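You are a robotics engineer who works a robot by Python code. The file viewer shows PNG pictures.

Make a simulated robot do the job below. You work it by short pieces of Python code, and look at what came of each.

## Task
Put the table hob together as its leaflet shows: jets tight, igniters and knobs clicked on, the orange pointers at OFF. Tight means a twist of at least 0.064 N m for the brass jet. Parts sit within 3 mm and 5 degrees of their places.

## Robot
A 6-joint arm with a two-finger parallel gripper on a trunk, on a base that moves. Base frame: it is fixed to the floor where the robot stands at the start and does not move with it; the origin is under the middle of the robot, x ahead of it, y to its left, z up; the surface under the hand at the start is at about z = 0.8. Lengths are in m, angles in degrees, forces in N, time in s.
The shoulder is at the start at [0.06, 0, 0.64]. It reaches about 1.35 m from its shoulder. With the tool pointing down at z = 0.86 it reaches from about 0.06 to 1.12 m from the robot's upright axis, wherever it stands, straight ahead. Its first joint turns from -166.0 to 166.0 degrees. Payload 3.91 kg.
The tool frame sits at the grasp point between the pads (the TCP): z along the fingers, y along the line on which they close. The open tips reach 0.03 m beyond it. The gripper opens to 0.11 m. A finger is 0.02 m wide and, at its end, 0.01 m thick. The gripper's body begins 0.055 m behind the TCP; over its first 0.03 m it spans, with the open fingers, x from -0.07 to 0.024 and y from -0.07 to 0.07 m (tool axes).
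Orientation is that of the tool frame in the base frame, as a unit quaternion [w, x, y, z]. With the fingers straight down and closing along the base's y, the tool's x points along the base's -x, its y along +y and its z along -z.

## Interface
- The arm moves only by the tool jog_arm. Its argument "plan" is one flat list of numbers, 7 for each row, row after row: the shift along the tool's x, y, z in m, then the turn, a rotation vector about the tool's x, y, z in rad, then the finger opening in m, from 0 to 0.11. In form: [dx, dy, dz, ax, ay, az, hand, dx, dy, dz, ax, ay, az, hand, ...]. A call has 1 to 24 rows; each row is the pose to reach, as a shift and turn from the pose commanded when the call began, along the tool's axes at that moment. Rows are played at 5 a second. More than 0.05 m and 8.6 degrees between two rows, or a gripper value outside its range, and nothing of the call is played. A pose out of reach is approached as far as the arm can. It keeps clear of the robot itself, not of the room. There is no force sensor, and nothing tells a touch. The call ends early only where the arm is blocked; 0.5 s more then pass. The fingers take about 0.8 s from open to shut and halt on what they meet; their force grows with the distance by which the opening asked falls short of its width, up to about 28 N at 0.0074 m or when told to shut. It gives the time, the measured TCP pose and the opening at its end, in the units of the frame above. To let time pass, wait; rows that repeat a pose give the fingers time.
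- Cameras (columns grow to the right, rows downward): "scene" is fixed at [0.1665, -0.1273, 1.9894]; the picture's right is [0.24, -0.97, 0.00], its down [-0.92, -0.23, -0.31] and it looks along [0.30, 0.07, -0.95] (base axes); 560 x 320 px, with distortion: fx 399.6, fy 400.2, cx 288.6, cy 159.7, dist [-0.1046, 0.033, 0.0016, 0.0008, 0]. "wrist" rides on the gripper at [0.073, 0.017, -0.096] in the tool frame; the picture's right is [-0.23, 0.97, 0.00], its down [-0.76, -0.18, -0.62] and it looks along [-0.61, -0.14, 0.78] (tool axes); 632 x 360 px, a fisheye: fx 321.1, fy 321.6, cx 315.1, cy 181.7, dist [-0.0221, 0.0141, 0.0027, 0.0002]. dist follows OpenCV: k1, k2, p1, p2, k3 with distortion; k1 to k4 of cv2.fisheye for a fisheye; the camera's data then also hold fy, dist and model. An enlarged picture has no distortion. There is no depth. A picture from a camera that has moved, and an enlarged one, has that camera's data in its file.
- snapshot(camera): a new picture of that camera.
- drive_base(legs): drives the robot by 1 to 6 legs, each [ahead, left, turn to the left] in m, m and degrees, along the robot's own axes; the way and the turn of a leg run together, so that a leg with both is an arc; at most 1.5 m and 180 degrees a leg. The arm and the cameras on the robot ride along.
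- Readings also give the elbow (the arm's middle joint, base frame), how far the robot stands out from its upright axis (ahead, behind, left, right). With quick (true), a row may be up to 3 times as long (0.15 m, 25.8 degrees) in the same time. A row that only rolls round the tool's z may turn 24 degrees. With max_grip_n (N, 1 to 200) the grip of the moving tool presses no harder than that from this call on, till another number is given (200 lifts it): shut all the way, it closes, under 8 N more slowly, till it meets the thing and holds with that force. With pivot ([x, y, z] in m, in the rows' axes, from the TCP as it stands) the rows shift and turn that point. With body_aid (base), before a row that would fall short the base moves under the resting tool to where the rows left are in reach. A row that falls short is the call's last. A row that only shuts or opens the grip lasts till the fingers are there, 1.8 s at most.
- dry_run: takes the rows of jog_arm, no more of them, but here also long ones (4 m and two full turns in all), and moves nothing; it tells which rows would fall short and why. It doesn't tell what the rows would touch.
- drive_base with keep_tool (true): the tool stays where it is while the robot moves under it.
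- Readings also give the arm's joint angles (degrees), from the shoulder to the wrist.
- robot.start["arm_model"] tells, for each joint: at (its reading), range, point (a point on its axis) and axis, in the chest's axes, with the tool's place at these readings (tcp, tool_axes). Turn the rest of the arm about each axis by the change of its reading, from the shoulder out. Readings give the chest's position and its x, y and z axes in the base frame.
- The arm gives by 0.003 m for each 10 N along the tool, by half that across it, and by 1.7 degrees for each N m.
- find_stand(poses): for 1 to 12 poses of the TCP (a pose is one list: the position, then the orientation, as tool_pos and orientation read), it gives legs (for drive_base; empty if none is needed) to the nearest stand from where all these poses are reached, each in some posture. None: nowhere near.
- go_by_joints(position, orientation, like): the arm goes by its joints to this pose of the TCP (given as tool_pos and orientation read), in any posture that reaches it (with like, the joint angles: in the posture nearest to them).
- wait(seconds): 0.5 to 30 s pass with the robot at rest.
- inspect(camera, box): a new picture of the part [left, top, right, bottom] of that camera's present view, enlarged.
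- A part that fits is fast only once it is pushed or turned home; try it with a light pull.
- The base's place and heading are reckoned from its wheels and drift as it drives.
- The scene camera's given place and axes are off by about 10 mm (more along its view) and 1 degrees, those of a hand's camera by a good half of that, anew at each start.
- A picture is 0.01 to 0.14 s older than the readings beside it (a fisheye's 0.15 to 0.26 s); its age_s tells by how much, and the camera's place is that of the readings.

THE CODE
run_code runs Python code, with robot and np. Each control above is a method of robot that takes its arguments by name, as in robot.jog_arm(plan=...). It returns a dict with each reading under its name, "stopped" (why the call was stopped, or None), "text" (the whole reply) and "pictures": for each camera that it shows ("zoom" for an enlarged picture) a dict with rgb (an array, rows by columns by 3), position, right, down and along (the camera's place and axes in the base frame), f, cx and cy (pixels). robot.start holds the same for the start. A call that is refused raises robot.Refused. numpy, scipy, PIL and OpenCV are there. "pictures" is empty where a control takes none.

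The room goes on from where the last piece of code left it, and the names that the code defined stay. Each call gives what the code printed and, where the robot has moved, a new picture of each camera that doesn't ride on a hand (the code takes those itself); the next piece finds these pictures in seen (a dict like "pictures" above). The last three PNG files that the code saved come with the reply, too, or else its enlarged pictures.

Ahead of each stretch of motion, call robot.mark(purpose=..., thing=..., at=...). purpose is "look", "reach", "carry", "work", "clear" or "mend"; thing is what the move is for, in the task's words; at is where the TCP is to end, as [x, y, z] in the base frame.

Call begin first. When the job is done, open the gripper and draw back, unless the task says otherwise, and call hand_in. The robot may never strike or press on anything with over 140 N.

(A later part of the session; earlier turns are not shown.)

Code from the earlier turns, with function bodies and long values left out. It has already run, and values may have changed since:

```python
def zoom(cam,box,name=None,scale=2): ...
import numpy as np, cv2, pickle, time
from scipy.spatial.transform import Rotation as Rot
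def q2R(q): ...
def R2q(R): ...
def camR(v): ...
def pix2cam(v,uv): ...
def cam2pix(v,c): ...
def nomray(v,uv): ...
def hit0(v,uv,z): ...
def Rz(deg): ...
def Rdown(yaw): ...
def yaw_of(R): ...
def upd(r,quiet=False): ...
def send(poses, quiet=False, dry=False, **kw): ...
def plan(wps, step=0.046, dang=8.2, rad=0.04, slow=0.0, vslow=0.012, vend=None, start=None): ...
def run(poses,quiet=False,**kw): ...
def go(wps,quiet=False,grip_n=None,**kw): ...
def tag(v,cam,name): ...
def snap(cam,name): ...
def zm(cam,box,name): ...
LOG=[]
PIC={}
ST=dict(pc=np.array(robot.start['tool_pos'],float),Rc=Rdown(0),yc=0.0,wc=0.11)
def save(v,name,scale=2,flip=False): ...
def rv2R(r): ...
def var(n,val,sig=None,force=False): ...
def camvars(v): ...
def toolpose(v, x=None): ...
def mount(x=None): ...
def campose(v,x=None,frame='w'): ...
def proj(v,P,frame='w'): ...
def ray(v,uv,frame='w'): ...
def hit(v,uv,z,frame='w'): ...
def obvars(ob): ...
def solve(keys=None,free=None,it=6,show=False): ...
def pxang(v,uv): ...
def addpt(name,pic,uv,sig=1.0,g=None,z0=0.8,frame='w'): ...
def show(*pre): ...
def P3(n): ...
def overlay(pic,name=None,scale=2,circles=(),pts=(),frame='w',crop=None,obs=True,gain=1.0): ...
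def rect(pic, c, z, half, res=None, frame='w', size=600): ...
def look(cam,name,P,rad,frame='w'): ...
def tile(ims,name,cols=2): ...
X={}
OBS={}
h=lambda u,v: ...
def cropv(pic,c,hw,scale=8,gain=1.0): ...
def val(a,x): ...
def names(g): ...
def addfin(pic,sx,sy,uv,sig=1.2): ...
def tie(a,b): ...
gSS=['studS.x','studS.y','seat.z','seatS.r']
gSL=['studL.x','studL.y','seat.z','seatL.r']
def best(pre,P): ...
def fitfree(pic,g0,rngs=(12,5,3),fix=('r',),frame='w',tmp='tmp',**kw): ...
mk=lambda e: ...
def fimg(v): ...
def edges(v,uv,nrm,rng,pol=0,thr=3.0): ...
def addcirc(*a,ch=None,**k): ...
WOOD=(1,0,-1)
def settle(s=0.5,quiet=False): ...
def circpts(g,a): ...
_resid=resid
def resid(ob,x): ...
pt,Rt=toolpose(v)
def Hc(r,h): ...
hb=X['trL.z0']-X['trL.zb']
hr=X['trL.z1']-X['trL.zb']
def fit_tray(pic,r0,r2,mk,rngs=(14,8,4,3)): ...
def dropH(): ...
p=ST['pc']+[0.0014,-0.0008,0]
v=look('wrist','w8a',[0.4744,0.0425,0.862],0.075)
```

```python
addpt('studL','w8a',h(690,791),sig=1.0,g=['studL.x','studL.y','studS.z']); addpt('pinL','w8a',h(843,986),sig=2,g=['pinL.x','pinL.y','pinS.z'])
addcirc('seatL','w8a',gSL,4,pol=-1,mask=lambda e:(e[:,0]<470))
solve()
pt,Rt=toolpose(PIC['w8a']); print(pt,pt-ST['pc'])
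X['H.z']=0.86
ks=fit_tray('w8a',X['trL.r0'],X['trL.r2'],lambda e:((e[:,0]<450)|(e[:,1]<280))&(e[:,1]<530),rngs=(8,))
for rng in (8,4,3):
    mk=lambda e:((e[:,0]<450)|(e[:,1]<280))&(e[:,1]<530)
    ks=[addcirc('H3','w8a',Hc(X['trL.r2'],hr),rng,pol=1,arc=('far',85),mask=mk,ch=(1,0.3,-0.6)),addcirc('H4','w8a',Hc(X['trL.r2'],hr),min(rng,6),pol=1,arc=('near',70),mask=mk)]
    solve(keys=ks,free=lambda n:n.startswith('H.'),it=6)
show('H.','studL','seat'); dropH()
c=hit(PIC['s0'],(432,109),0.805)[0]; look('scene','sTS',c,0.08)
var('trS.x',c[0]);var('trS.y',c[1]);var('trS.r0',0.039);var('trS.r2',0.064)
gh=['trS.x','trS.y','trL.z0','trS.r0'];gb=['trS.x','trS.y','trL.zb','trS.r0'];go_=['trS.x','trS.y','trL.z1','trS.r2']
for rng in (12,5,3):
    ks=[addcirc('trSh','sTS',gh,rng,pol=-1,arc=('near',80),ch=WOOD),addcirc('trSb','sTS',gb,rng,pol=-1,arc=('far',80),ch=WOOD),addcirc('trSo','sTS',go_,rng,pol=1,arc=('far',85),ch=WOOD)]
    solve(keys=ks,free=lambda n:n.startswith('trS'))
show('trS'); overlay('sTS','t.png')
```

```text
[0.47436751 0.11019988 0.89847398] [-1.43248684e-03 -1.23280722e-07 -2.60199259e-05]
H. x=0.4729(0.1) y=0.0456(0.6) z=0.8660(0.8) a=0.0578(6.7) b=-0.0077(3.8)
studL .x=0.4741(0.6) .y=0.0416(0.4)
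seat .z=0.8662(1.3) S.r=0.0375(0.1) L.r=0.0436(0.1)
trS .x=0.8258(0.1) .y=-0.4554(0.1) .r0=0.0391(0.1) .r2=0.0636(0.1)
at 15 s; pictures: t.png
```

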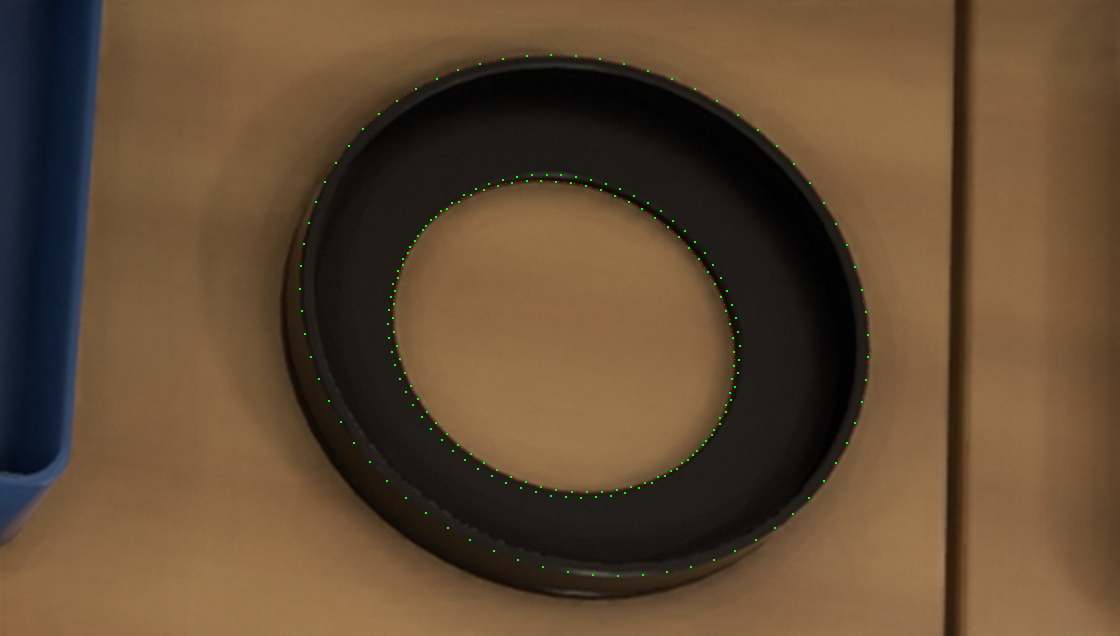

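```python
ST['pc']=ST['pc']+[-0.001,-0.0003,-0.0025]
p=ST['pc'].copy()
robot.mark(purpose='clear',thing='large drip tray',at=[p[0],p[1],0.95])
send([(p+[0,0,0.002],0,0.016)],quiet=True)
yaw=-60; u=Rz(yaw)@[0,1,0]; g=np.array([X['trS.x'],X['trS.y'],0])-0.0621*u
robot.mark(purpose='reach',thing='small drip tray',at=[g[0],g[1],0.836])
go([(p[0],p[1],0.955,0,0.018),(g[0],g[1],0.93,yaw,0.02),(g[0],g[1],0.865,yaw,0.02)],rad=[0.035,0.05])
settle(quiet=True)
look('wrist','w9a',[X['trS.x'],X['trS.y'],0.805],0.068); look('scene','sTL',[X['studL.x'],X['studL.y'],0.865],0.08)
overlay('w9a','t.png',circles=[gh,gb,go_]); overlay('sTL','t2.png',circles=[gSL,['studL.x','studL.y',0.86+hr,'trL.r2']])
```

```text
t 21.0 p [ 0.7731 -0.4881  0.8666] yaw -60.0 w 0.0188 err mm [ 1.  -1.7  1.6] deg [ 0.17  0.3  -0.  ] j [34.4, 27.5, 0.0, 74.4, 0.1, 78.1, 25.6]
at 22 s; pictures: scene, t.png, t2.png
```

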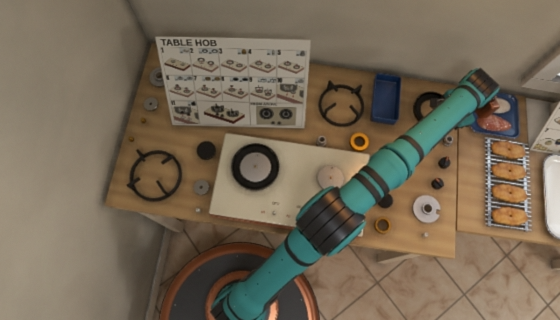

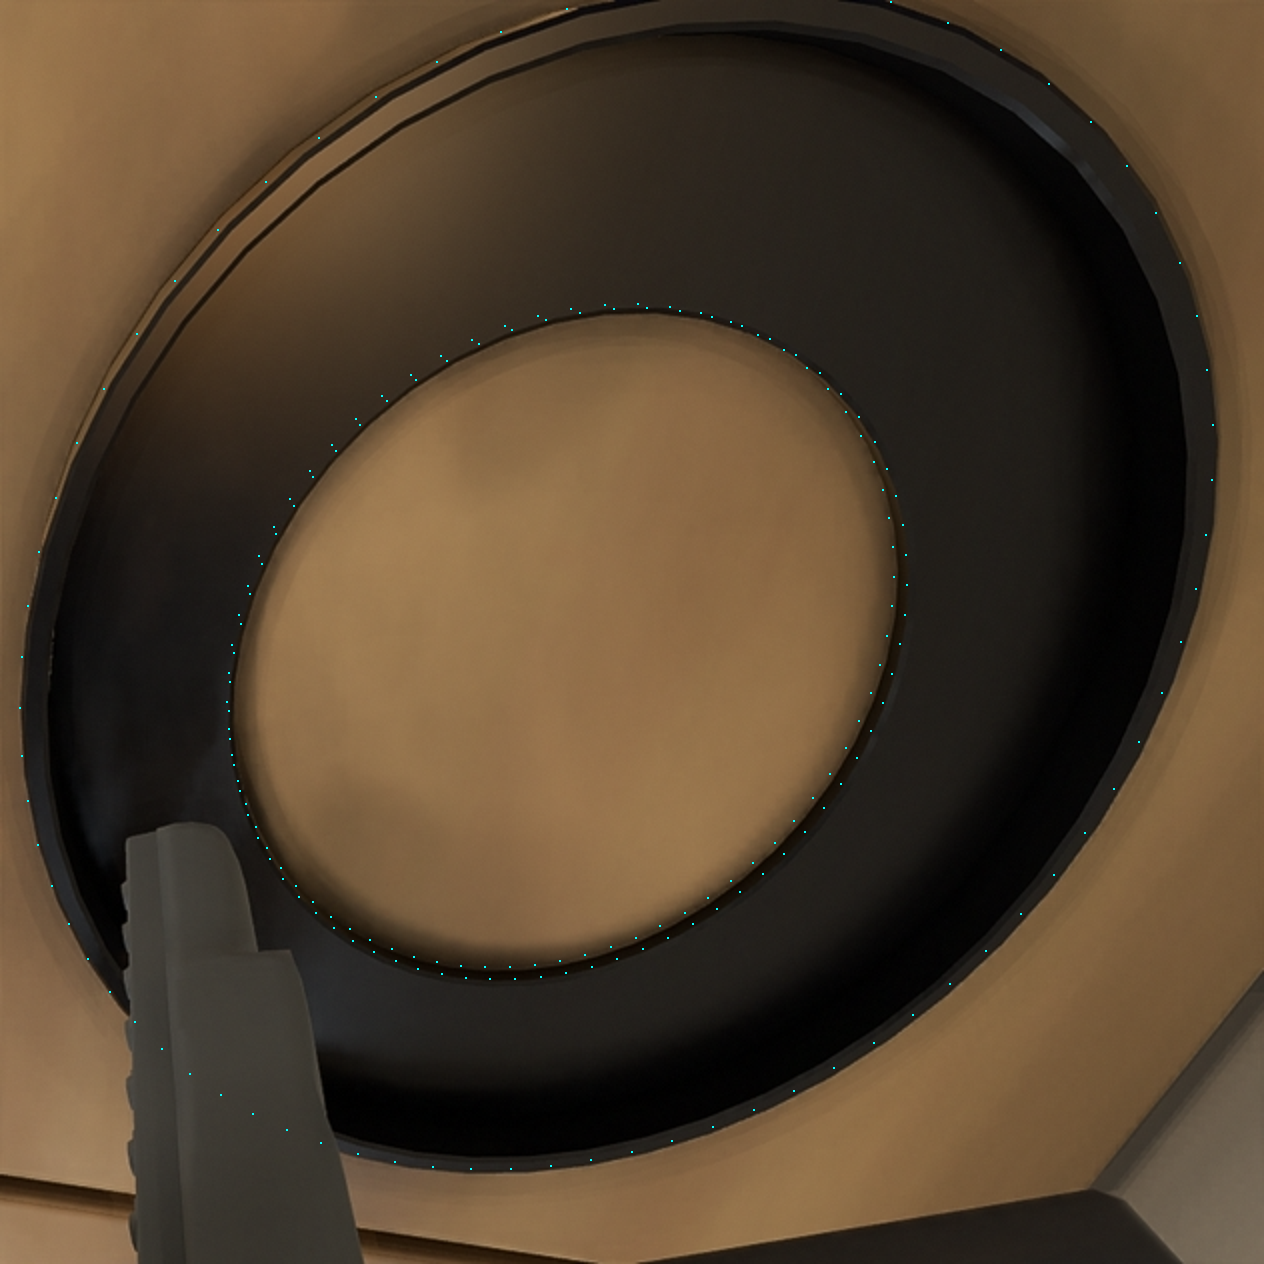

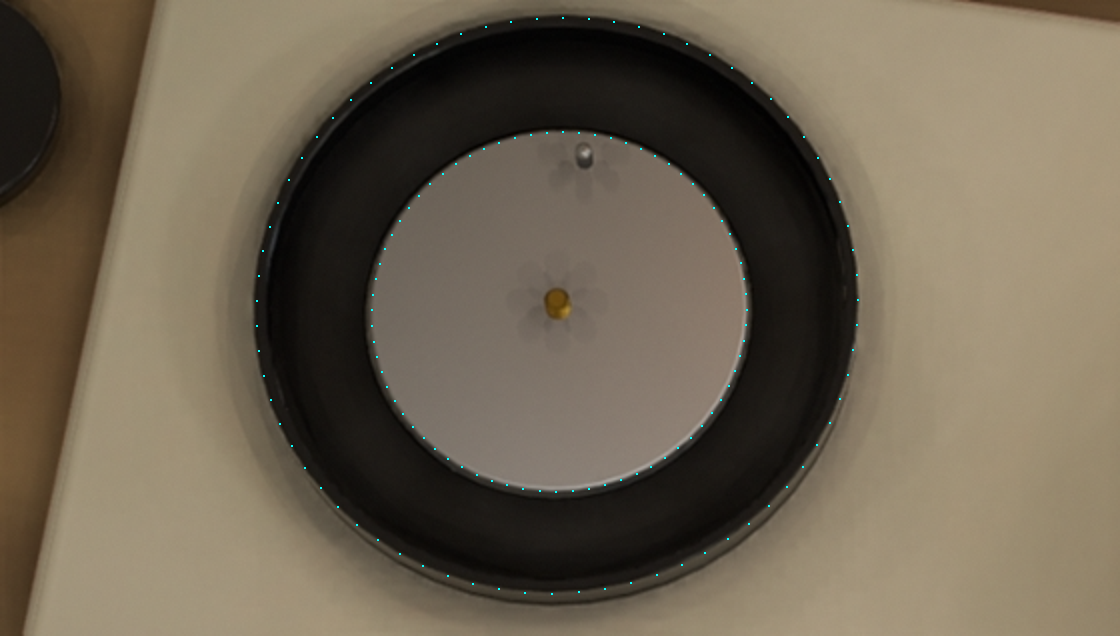

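```python
mk=lambda e:~((e[:,0]<190)&(e[:,1]>400))
for rng in (5,3):
    addcirc('trSh','w9a',gh,rng,pol=-1,arc=('near',70),mask=mk);addcirc('trSb','w9a',gb,rng,pol=-1,arc=('far',70),mask=mk);addcirc('trSo','w9a',go_,rng,pol=1,arc=('far',85),ch=WOOD,mask=mk)
    addcirc('seatL','sTL',gSL,3,pol=-1)
    solve()
show('wc','trS','trL','studL','seat')
pt,Rt=toolpose(PIC['w9a']); print(pt,pt-ST['pc'])
g=np.array([X['trS.x'],X['trS.y'],0.8355])-(X['trS.r2']-0.0013)*u
p=ST['pc']+g-pt
go([(p[0],p[1],p[2],yaw,0.018)],slow=0.012,vslow=0.008)
settle()
look('wrist','w10a',[X['trS.x'],X['trS.y'],0.805],0.068)
mk=lambda e:~((e[:,0]<230)&(e[:,1]>270))
for rng in (8,3):
    addcirc('trSh','w10a',gh,rng,pol=-1,arc=('near',70),mask=mk);addcirc('trSb','w10a',gb,rng,pol=-1,arc=('far',70),mask=mk);addcirc('trSo','w10a',go_,rng,pol=1,arc=('far',75),ch=WOOD,mask=lambda e:mk(e)&(e[:,1]<500))
    solve()
pt2,Rt=toolpose(PIC['w10a']); print(pt2,pt2-ST['pc'],pt2-g)
overlay('w10a','t.png')
```

```text
wc 0=0.0054(1.3) 1=0.0080(1.5) 2=0.0068(1.5) 3=-0.0051(0.4) 4=0.0043(0.2) 5=-0.0051(1.2)
trS .x=0.8262(0.6) .y=-0.4556(0.6) .r0=0.0390(0.1) .r2=0.0637(0.1)
trL .x=0.6223(0.5) .y=-0.3651(0.5) .z0=0.8027(1.3) .r0=0.0449(0.1) .z1=0.8135(1.3) .r1=0.0674(0.2) .zb=0.7994(1.3) 2.x=0.6422(0.5) 2.y=-0.4130(0.5) .r2=0.0696(0.1)
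studL .x=0.4742(0.5) .y=0.0416(0.4)
seat .z=0.8661(1.2) S.r=0.0375(0.1) L.r=0.0437(0.1)
[ 0.77321121 -0.48677571  0.86698293] [ 0.00115193 -0.00032915  0.00198293]
t 22.6 p [ 0.7712 -0.4856  0.8371] yaw -60.0 w 0.0188 err mm [0.2 0.8 3.6] deg [ 0.17  0.3  -0.  ] j [34.3, 27.7, 0.0, 77.2, 0.1, 75.1, 25.6] 
t 23.1 p [ 0.7708 -0.4859  0.8367] yaw -60.0 w 0.0188 err mm [-0.2  0.5  3.2] deg [ 0.17  0.3  -0.  ] j [34.4, 27.7, 0.0, 77.3, 0.1, 75.0, 25.6] 
[ 0.77125799 -0.48556635  0.83604459] [0.00024125 0.00088136 0.00252751] [-0.00091068  0.00121052  0.00054459]
at 23 s; pictures: scene, t.png
```

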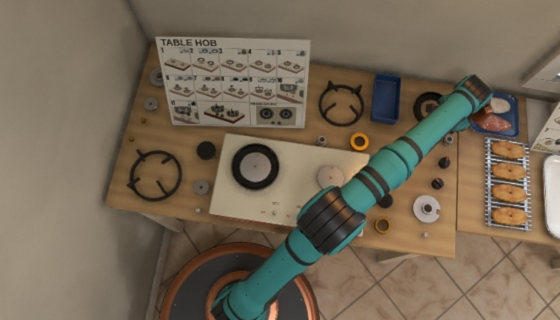

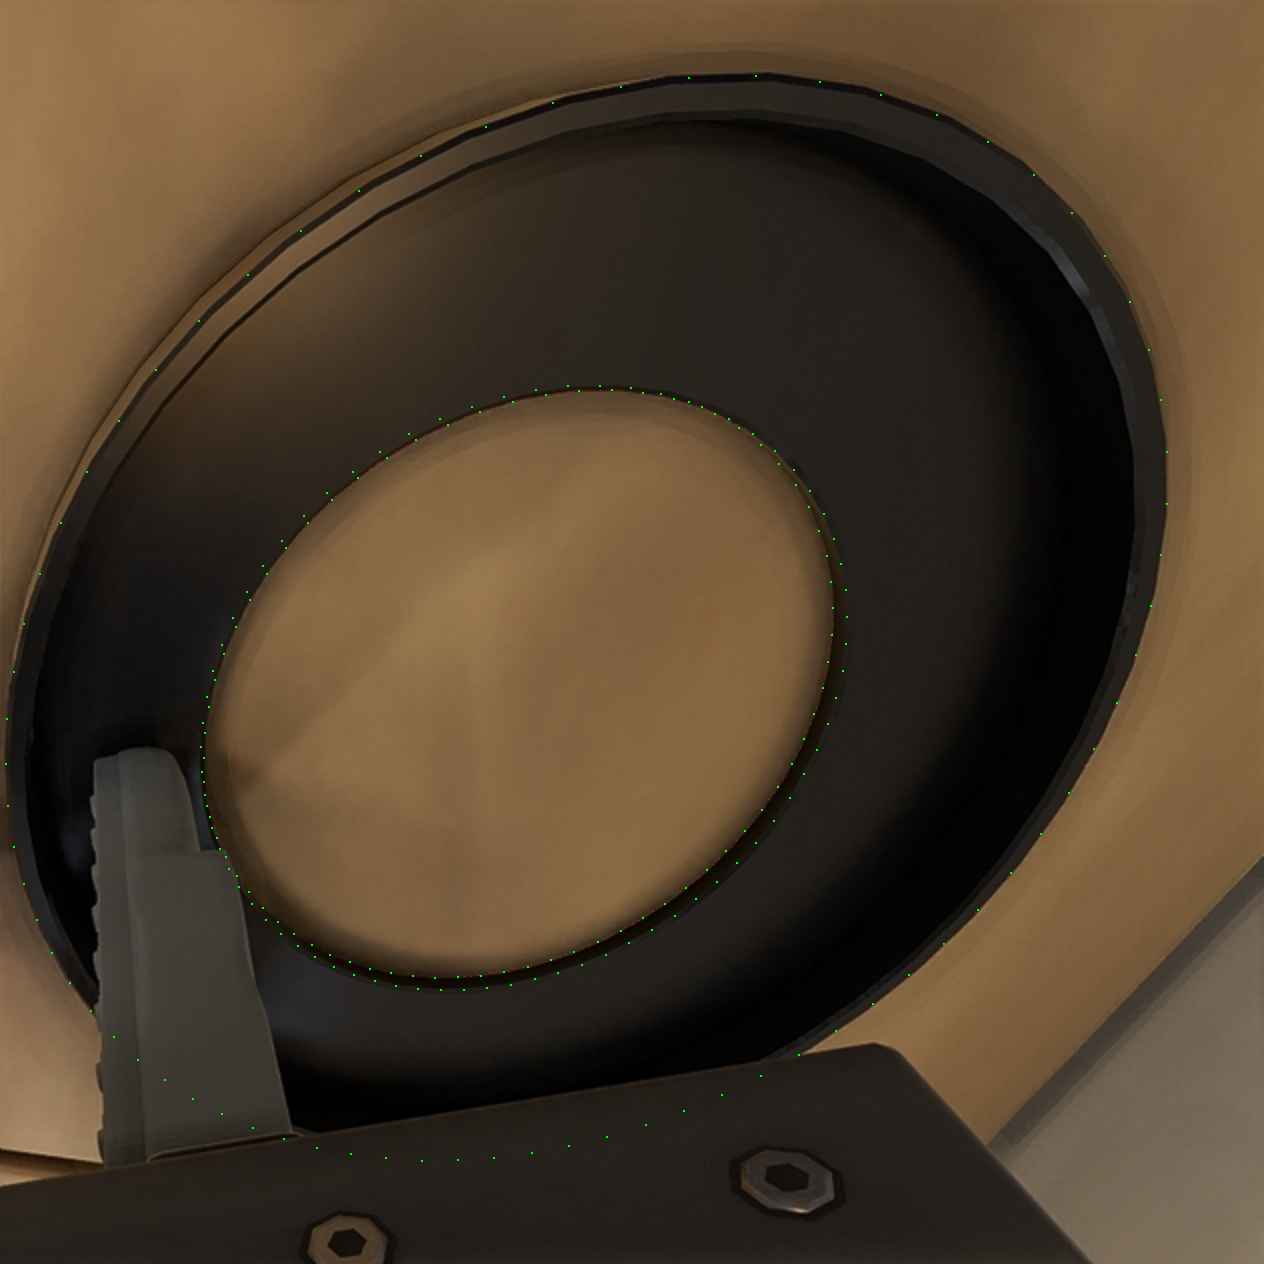

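```python
p=ST['pc'].copy()
send([(p,yaw,0.0)])
rel=np.array([X['trS.x'],X['trS.y'],X['trL.zb']])-pt2
t=np.array([X['studS.x'],X['studS.y'],0.859])-rel
robot.mark(purpose='carry',thing='small drip tray',at=list(t))
go([(p[0],p[1],0.95,yaw,0),(t[0],t[1],0.95,yaw,0),(t[0],t[1],t[2]+0.021,yaw,0)],rad=[0.07,0.03])
settle()
look('wrist','w11a',[X['studS.x'],X['studS.y'],0.88],0.07)
pt,Rt=toolpose(PIC['w11a'])
for a,b in zip(['x','y','z','a','b'],list(pt+rel)+[0,0]): var('H.'+a,b,force=True)
overlay('w11a','t.png',circles=[gSS,Hc(X['trS.r0'],0),Hc(X['trS.r2'],hr)])
```

```text
t 23.7 p [ 0.7708 -0.4855  0.8351] yaw -60.0 w 0.0033 err mm [-0.2  0.9  1.6] deg [-0.24  0.27 -0.  ] j [34.3, 27.6, 0.0, 77.5, -0.2, 74.8, 25.7] 
t 28.1 p [ 0.44   -0.2085  0.9184] yaw -60.0 w 0.0033 err mm [-3.  -1.3  2. ] deg [-0.3   0.17 -0.  ] j [28.7, -15.0, 0.0, 120.2, -0.3, 74.7, 31.4] 
t 28.6 p [ 0.44   -0.2087  0.9186] yaw -60.0 w 0.0033 err mm [-3.  -1.5  2.2] deg [-0.21 -0.14 -0.  ] j [28.8, -15.0, 0.0, 120.2, -0.1, 74.6, 31.3]
at 29 s; pictures: scene, t.png
```

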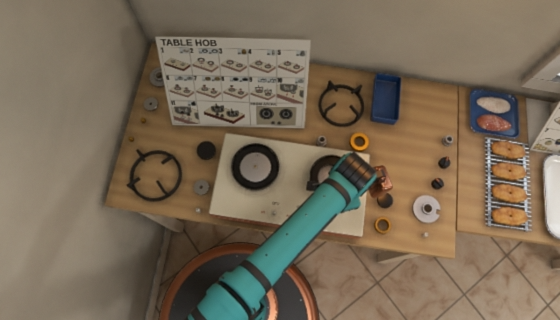

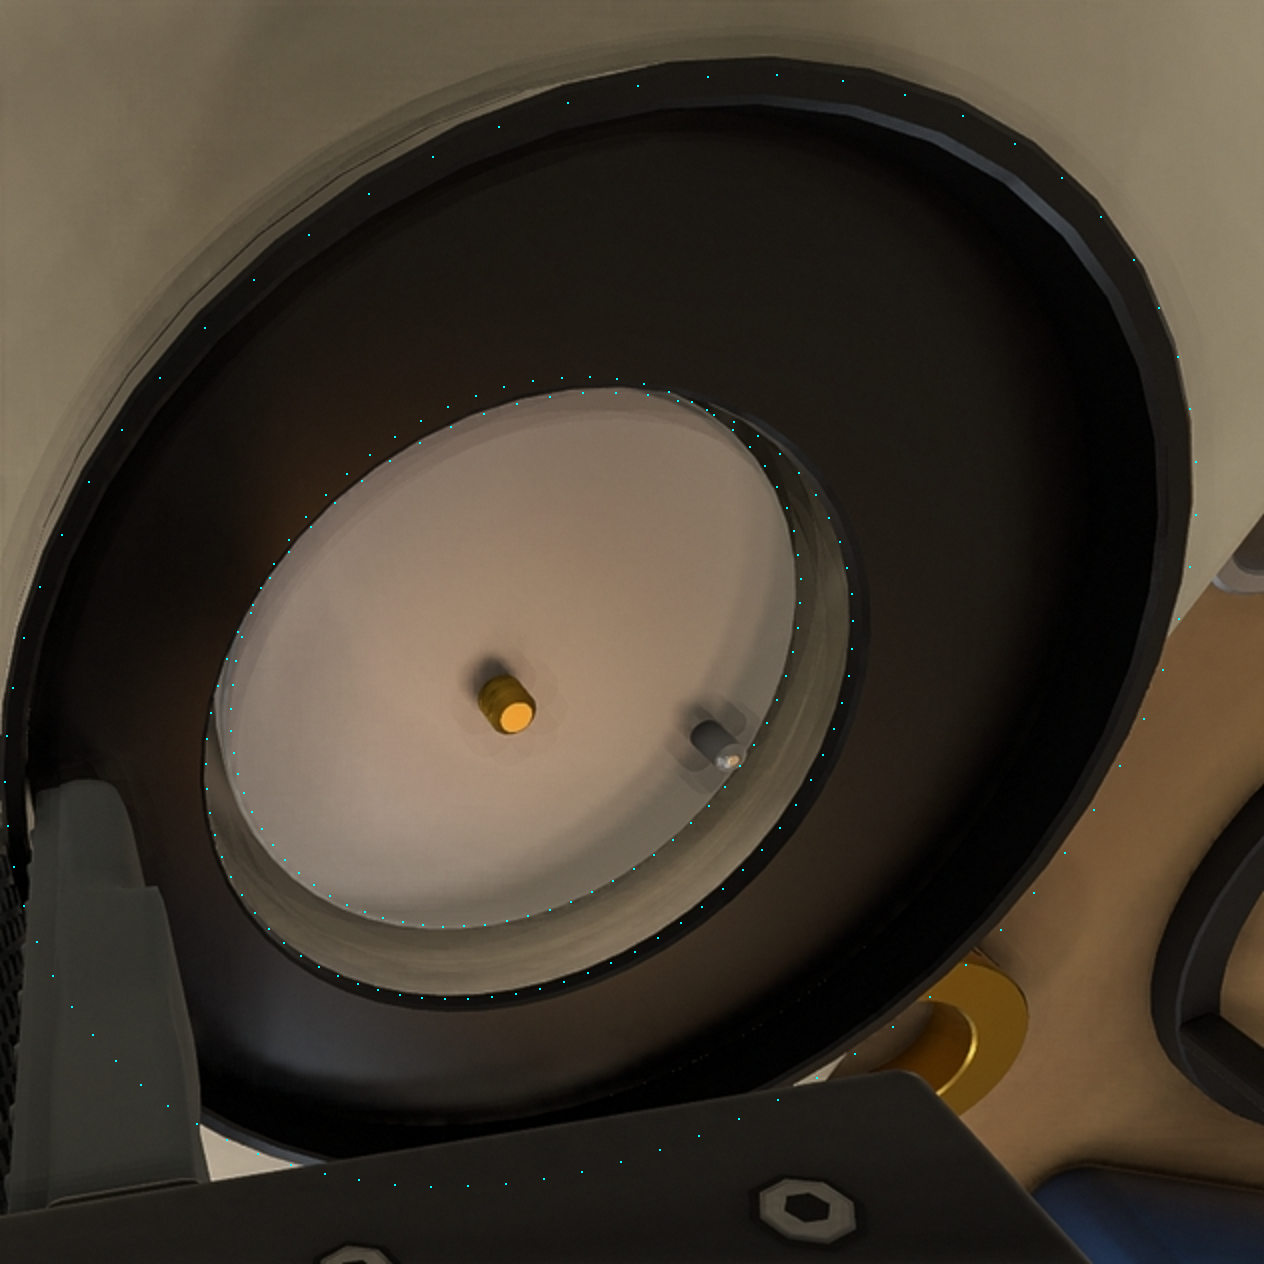

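```python
addpt('studS','w11a',h(516,717),sig=1.0); addpt('pinS','w11a',h(729,760),sig=2)
for rng in (4,3):
    addcirc('seatS','w11a',gSS,rng,pol=-1,arc=('far',95),mask=lambda e:e[:,1]>225); solve()
pt,Rt=toolpose(PIC['w11a']); print(pt,pt-ST['pc'])
ks=fit_tray('w11a',X['trS.r0'],X['trS.r2'],lambda e:((e[:,0]>100)|(e[:,1]<350))&(e[:,1]<520),rngs=(12,8,4,3))
show('H.','studS','wc'); print(np.degrees([X['H.a'],X['H.b']]), 'rel tool',np.array([X['H.x'],X['H.y'],X['H.z']])-pt)
overlay('w11a','t.png'); dropH()
print('to seat',X['studS.x']-X['H.x'],X['studS.y']-X['H.y'])
```

```text
[ 0.4407942  -0.20870822  0.91885161] [-0.00218923 -0.00153474  0.00242249]
H. x=0.4943(0.1) y=-0.1780(0.0) z=0.8826(0.2) a=-0.0106(2.4) b=0.0027(2.7)
studS .x=0.4971(0.4) .y=-0.1773(0.4) .z=0.8749(1.2)
wc 0=0.0057(1.2) 1=0.0082(1.4) 2=0.0070(1.5) 3=-0.0048(0.4) 4=0.0045(0.2) 5=-0.0055(1.1)
[-0.60963423  0.15735145] rel tool [ 0.05349934  0.03073628 -0.03627756]
to seat 0.0028163332839991617 0.0006348271081855761
at 29 s; pictures: t.png
```

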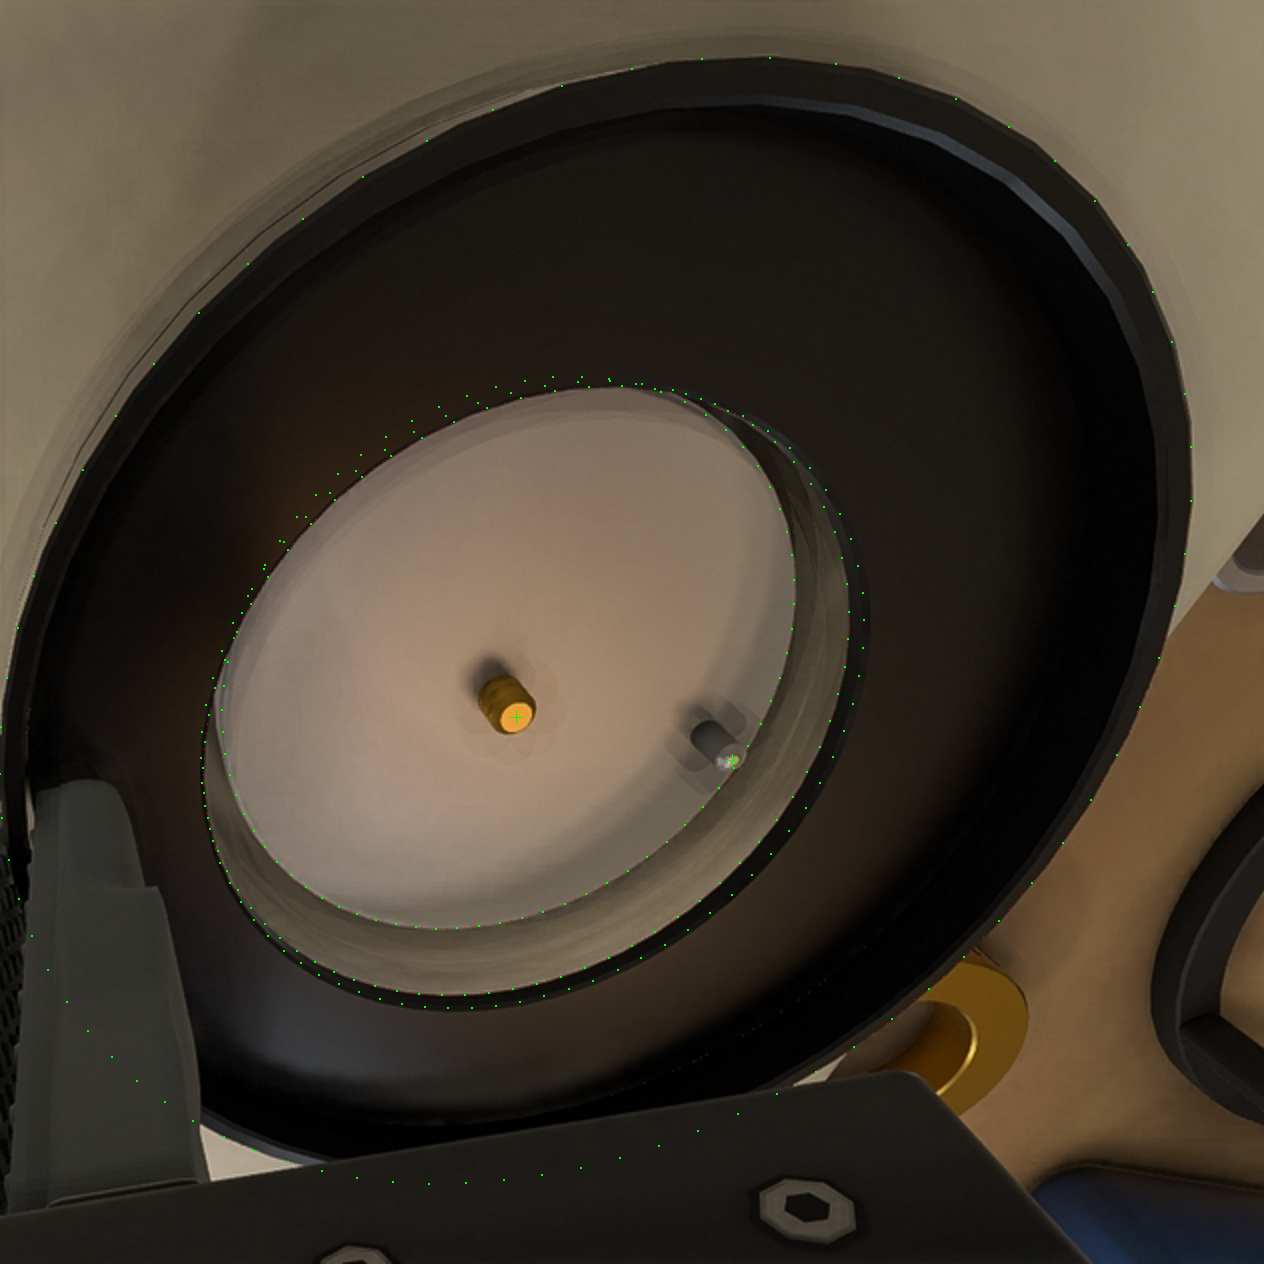

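```python
p=ST['pc']+[0.0028,0.0006,-0.0140]
go([(p[0],p[1],p[2]+0.005,yaw,0),(p[0],p[1],p[2],yaw,0)],slow=0.02,vslow=0.007,rad=0.003)
settle()
look('wrist','w12a',[X['studS.x'],X['studS.y'],0.87],0.07)
pt12,_=toolpose(PIC['w12a']); relH=np.array([X['H.x'],X['H.y'],X['H.z']])-pt
for a,b in zip('xyz',pt12+relH): X['H.'+a]=b
mk=lambda e:((e[:,0]>100)|(e[:,1]<350))&(e[:,1]<520)
for rng in (8,4,3):
    addcirc('seatS','w12a',gSS,rng,pol=-1,arc=('far',70),mask=mk); solve(free=lambda n:n.startswith('st%d_'%len(LOG)),keys=['seatS@w12a'])
overlay('w12a','t.png',circles=[Hc(X['trS.r0'],0),Hc(X['trS.r2'],hr)],pts=[P3('studS')])
```

```text
t 29.6 p [ 0.4451 -0.2081  0.9054] yaw -60.0 w 0.0033 err mm [-0.7 -1.5  3. ] deg [-0.21 -0.14 -0.  ] j [28.4, -14.4, 0.0, 121.1, -0.1, 73.1, 31.6] 
t 30.1 p [ 0.4451 -0.2081  0.9052] yaw -60.0 w 0.0033 err mm [-0.7 -1.5  2.8] deg [-0.21 -0.14 -0.  ] j [28.4, -14.4, 0.0, 121.1, -0.1, 73.1, 31.6]
at 30 s; pictures: scene, t.png
```

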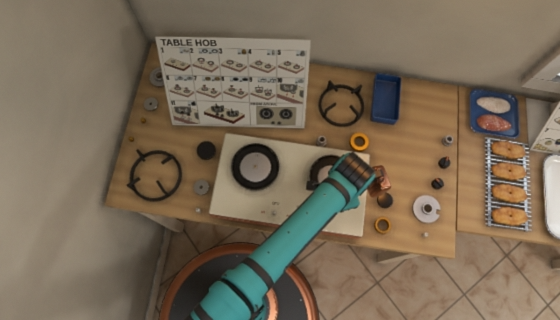

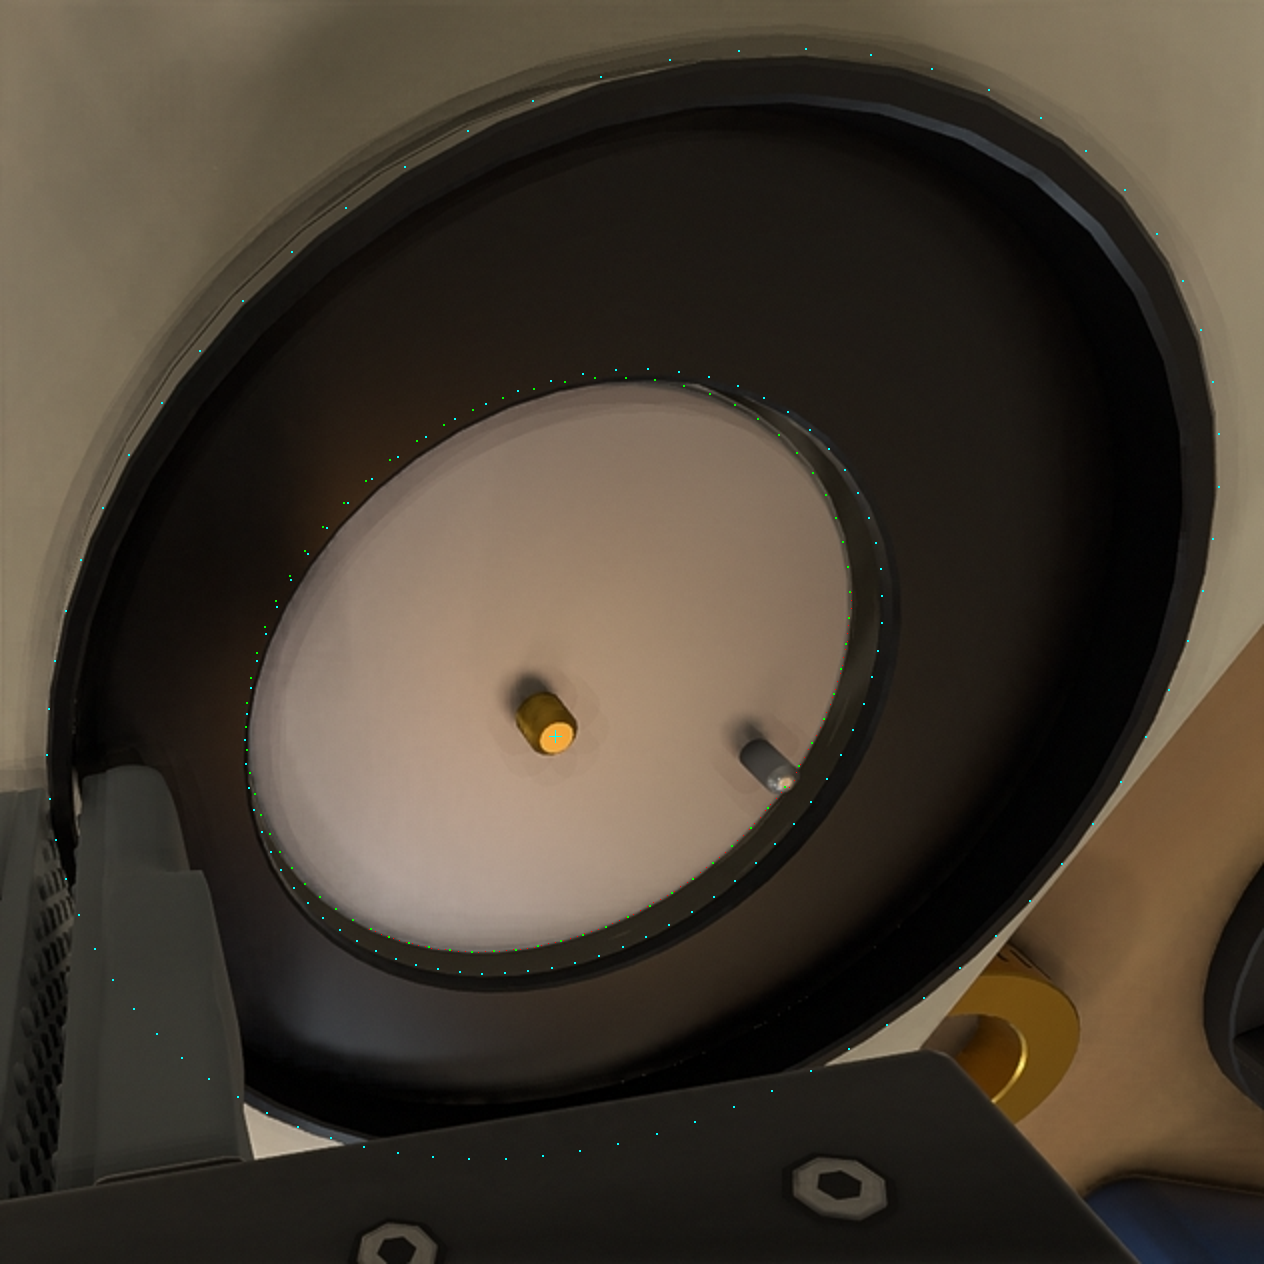

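```python
addpt('studS','w12a',h(556,737),sig=1.0); solve()
pt12,_=toolpose(PIC['w12a']); d=np.array([X['studS.x'],X['studS.y']])-(pt12+relH)[:2]; print(pt12,pt12-ST['pc'],'to seat',d,(pt12+relH)[2])
if np.linalg.norm(d)<0.0016:
    p=ST['pc']+[d[0]*0.7,d[1]*0.7,0.858-(pt12+relH)[2]]
    go([(p[0],p[1],p[2]+0.008,yaw,0),(p[0],p[1],p[2],yaw,0)],slow=0.02,vslow=0.005,rad=0.001)
    settle()
    look('wrist','w13a',[X['studS.x'],X['studS.y'],0.865],0.07)
    for rng in (8,4,3):
        addcirc('seatS','w13a',gSS,rng,pol=-1,mask=mk); solve(free=lambda n:n.startswith('st%d_'%len(LOG)),keys=['seatS@w13a'])
    pt13,_=toolpose(PIC['w13a']); print(pt13+relH,pt13-ST['pc'])
    overlay('w13a','t.png',pts=[P3('studS')])
```

```text
[ 0.44485229 -0.20841469  0.90594472] [-0.00093114 -0.0018412   0.00351559] to seat [-0.00123864  0.00043422] 0.8696671549253977
t 31.1 p [ 0.4431 -0.207   0.9011] yaw -60.0 w 0.0046 err mm [-1.8 -0.7 10.3] deg [-0.19 -0.55 -0.  ] j [28.4, -14.4, 0.0, 121.8, 0.1, 72.2, 31.6] 
t 31.6 p [ 0.4432 -0.207   0.901 ] yaw -60.0 w 0.0046 err mm [-1.7 -0.7 10.2] deg [-0.19 -0.55 -0.  ] j [28.4, -14.4, 0.0, 121.8, 0.1, 72.2, 31.6] 
[ 0.49684241 -0.17668328  0.86434734] [-0.00157331 -0.00115003  0.00986293]
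at 32 s; pictures: scene, t.png
```

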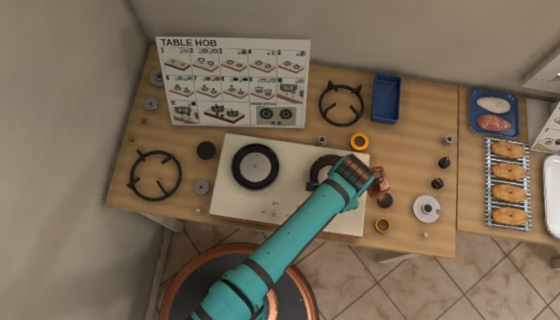

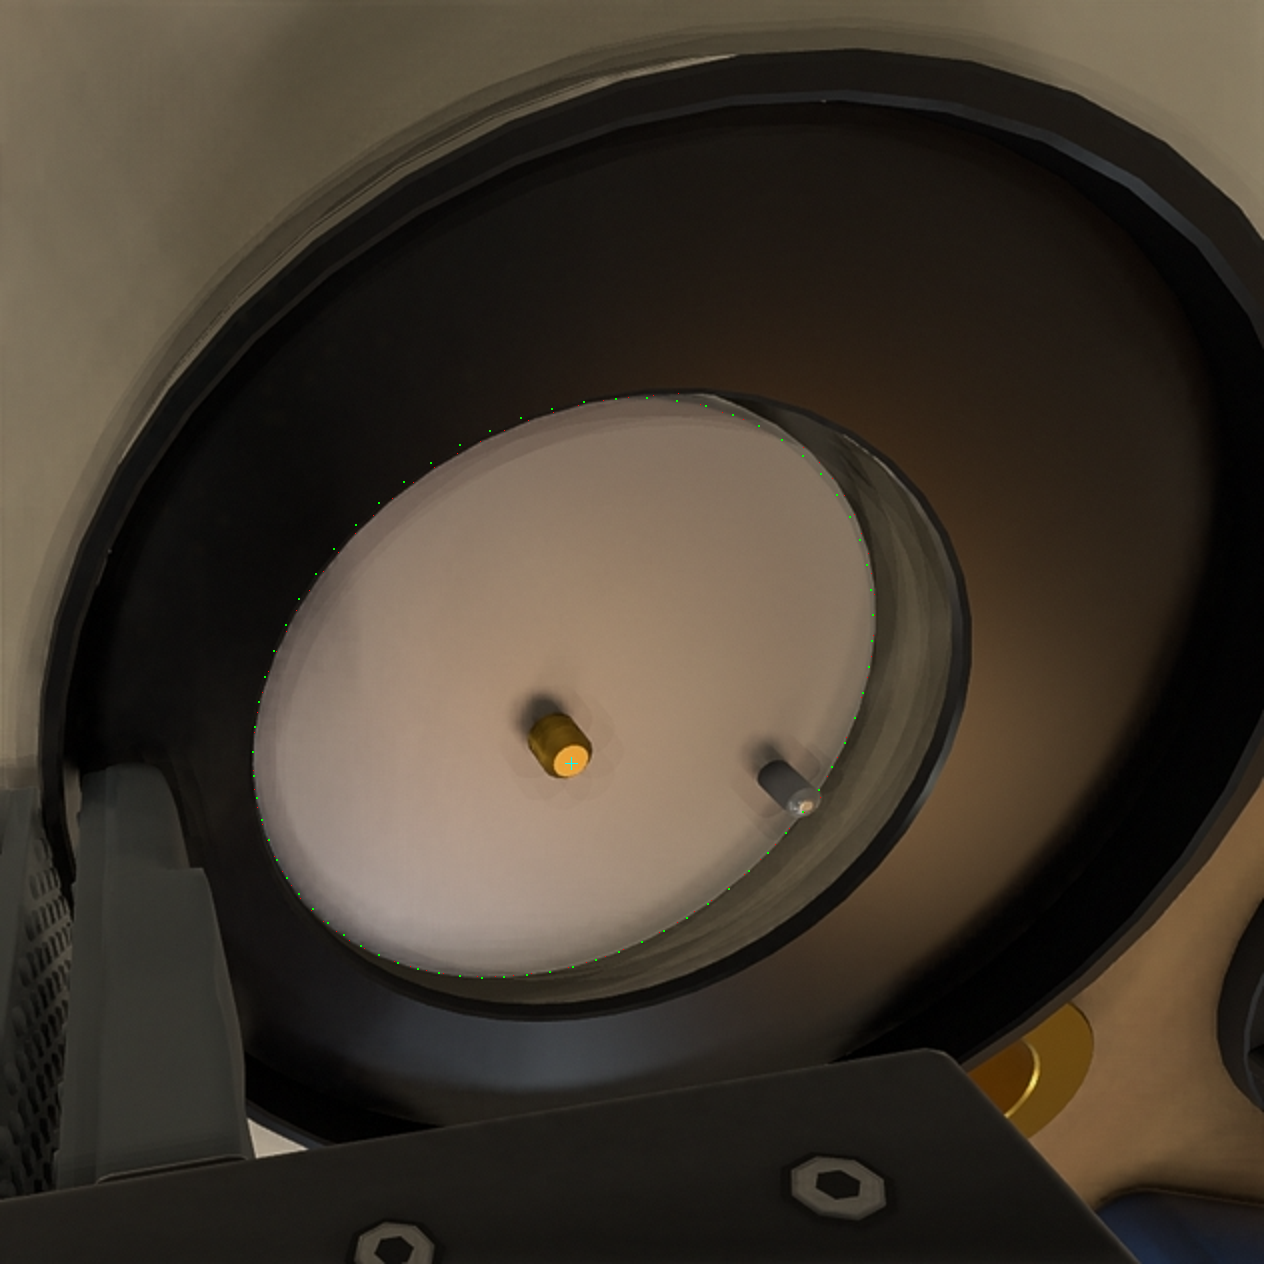

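```python
addcirc('seatS','w13a',gSS,3,pol=-1,arc=('far',75),mask=mk); addpt('studS','w13a',h(570.5,761),sig=1.0); solve()
pt13,_=toolpose(PIC['w13a'])
tl=np.radians(5.5); ax=np.cross(u,[0,0,1])*tl
for a,b in zip('xyzab',list(pt13+relH+[0,0,0.0062*tl/0.1])+[ax[0],ax[1]]): X['H.'+a]=b
ks=fit_tray('w13a',X['trS.r0'],X['trS.r2'],lambda e:((e[:,0]>120)|(e[:,1]<350))&(e[:,1]<520),rngs=(14,8,4,3))
show('H.','studS','seat'); print(np.degrees([X['H.a'],X['H.b']]), 'rel tool',np.array([X['H.x'],X['H.y'],X['H.z']])-pt13)
g=[val(a,X) for a in Hc(X['trS.r0'],0)]; a=np.radians(np.arange(0,360,30)); P=circpts(g,a)
print(np.c_[np.degrees(a),1e3*np.hypot(P[:,0]-X['studS.x'],P[:,1]-X['studS.y']),P[:,2]*1e3].round(1))
overlay('w13a','t.png'); dropH()
```

```text
H. x=0.4981(0.1) y=-0.1764(0.0) z=0.8728(0.2) a=0.0680(2.9) b=-0.1133(3.1)
studS .x=0.4971(0.3) .y=-0.1771(0.4) .z=0.8748(1.2)
seat .z=0.8665(1.2) S.r=0.0376(0.1) L.r=0.0436(0.1)
[ 3.89669595 -6.48889817] rel tool [ 0.05423554  0.03119281 -0.02745444]
[[  0.   39.7 877.2]
 [ 30.   39.9 877.9]
 [ 60.   39.9 877.3]
 [ 90.   39.7 875.4]
 [120.   39.2 872.9]
 [150.   38.5 870.3]
 [180.   37.8 868.4]
 [210.   37.5 867.6]
 [240.   37.6 868.3]
 [270.   38.2 870.1]
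 [300.   38.9 872.7]
 [330.   39.4 875.3]]
at 32 s; pictures: t.png
```

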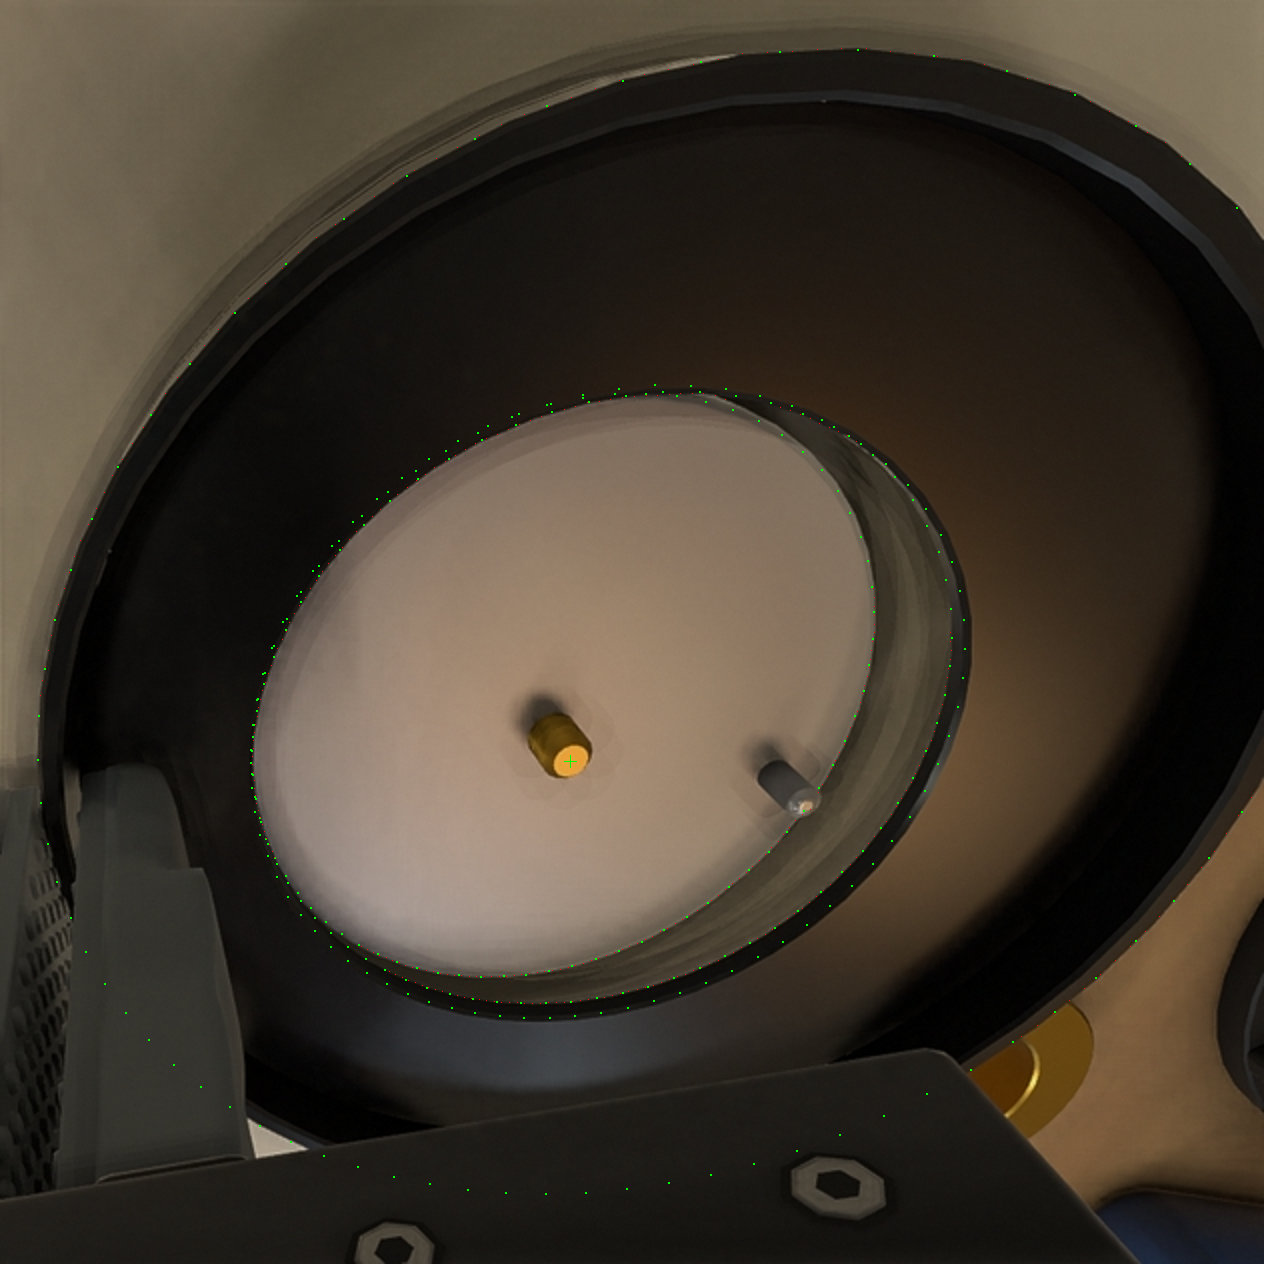

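```python
robot.mark(purpose='mend',thing='small drip tray',at=[0.4425,-0.208,0.895])
p=ST['pc'].copy(); q=p-0.0016*u
send([(p+[0,0,0.005],yaw,0),(q+[0,0,0.006],yaw,0),(q+[0,0,0.005],yaw,0),(q+[0,0,0.0025],yaw,0),(q+[0,0,0.001],yaw,0)])
settle()
look('wrist','w14a',[X['studS.x'],X['studS.y'],0.865],0.07)
overlay('w14a','t.png',circles=[gSS,['studS.x','studS.y',0.86+hr,'trS.r2']])
```

```text
t 33.0 p [ 0.4431 -0.2066  0.901 ] yaw -60.1 w 0.0042 err mm [-0.4  0.5  9.2] deg [-0.05 -0.77 -0.1 ] j [28.6, -14.6, 0.0, 121.9, 0.5, 71.9, 31.4] 
t 33.5 p [ 0.4431 -0.2066  0.901 ] yaw -60.1 w 0.0042 err mm [-0.4  0.5  9.2] deg [ 0.05 -0.82 -0.1 ] j [28.6, -14.6, 0.0, 121.9, 0.5, 71.9, 31.3]
at 33 s; pictures: scene, t.png
```

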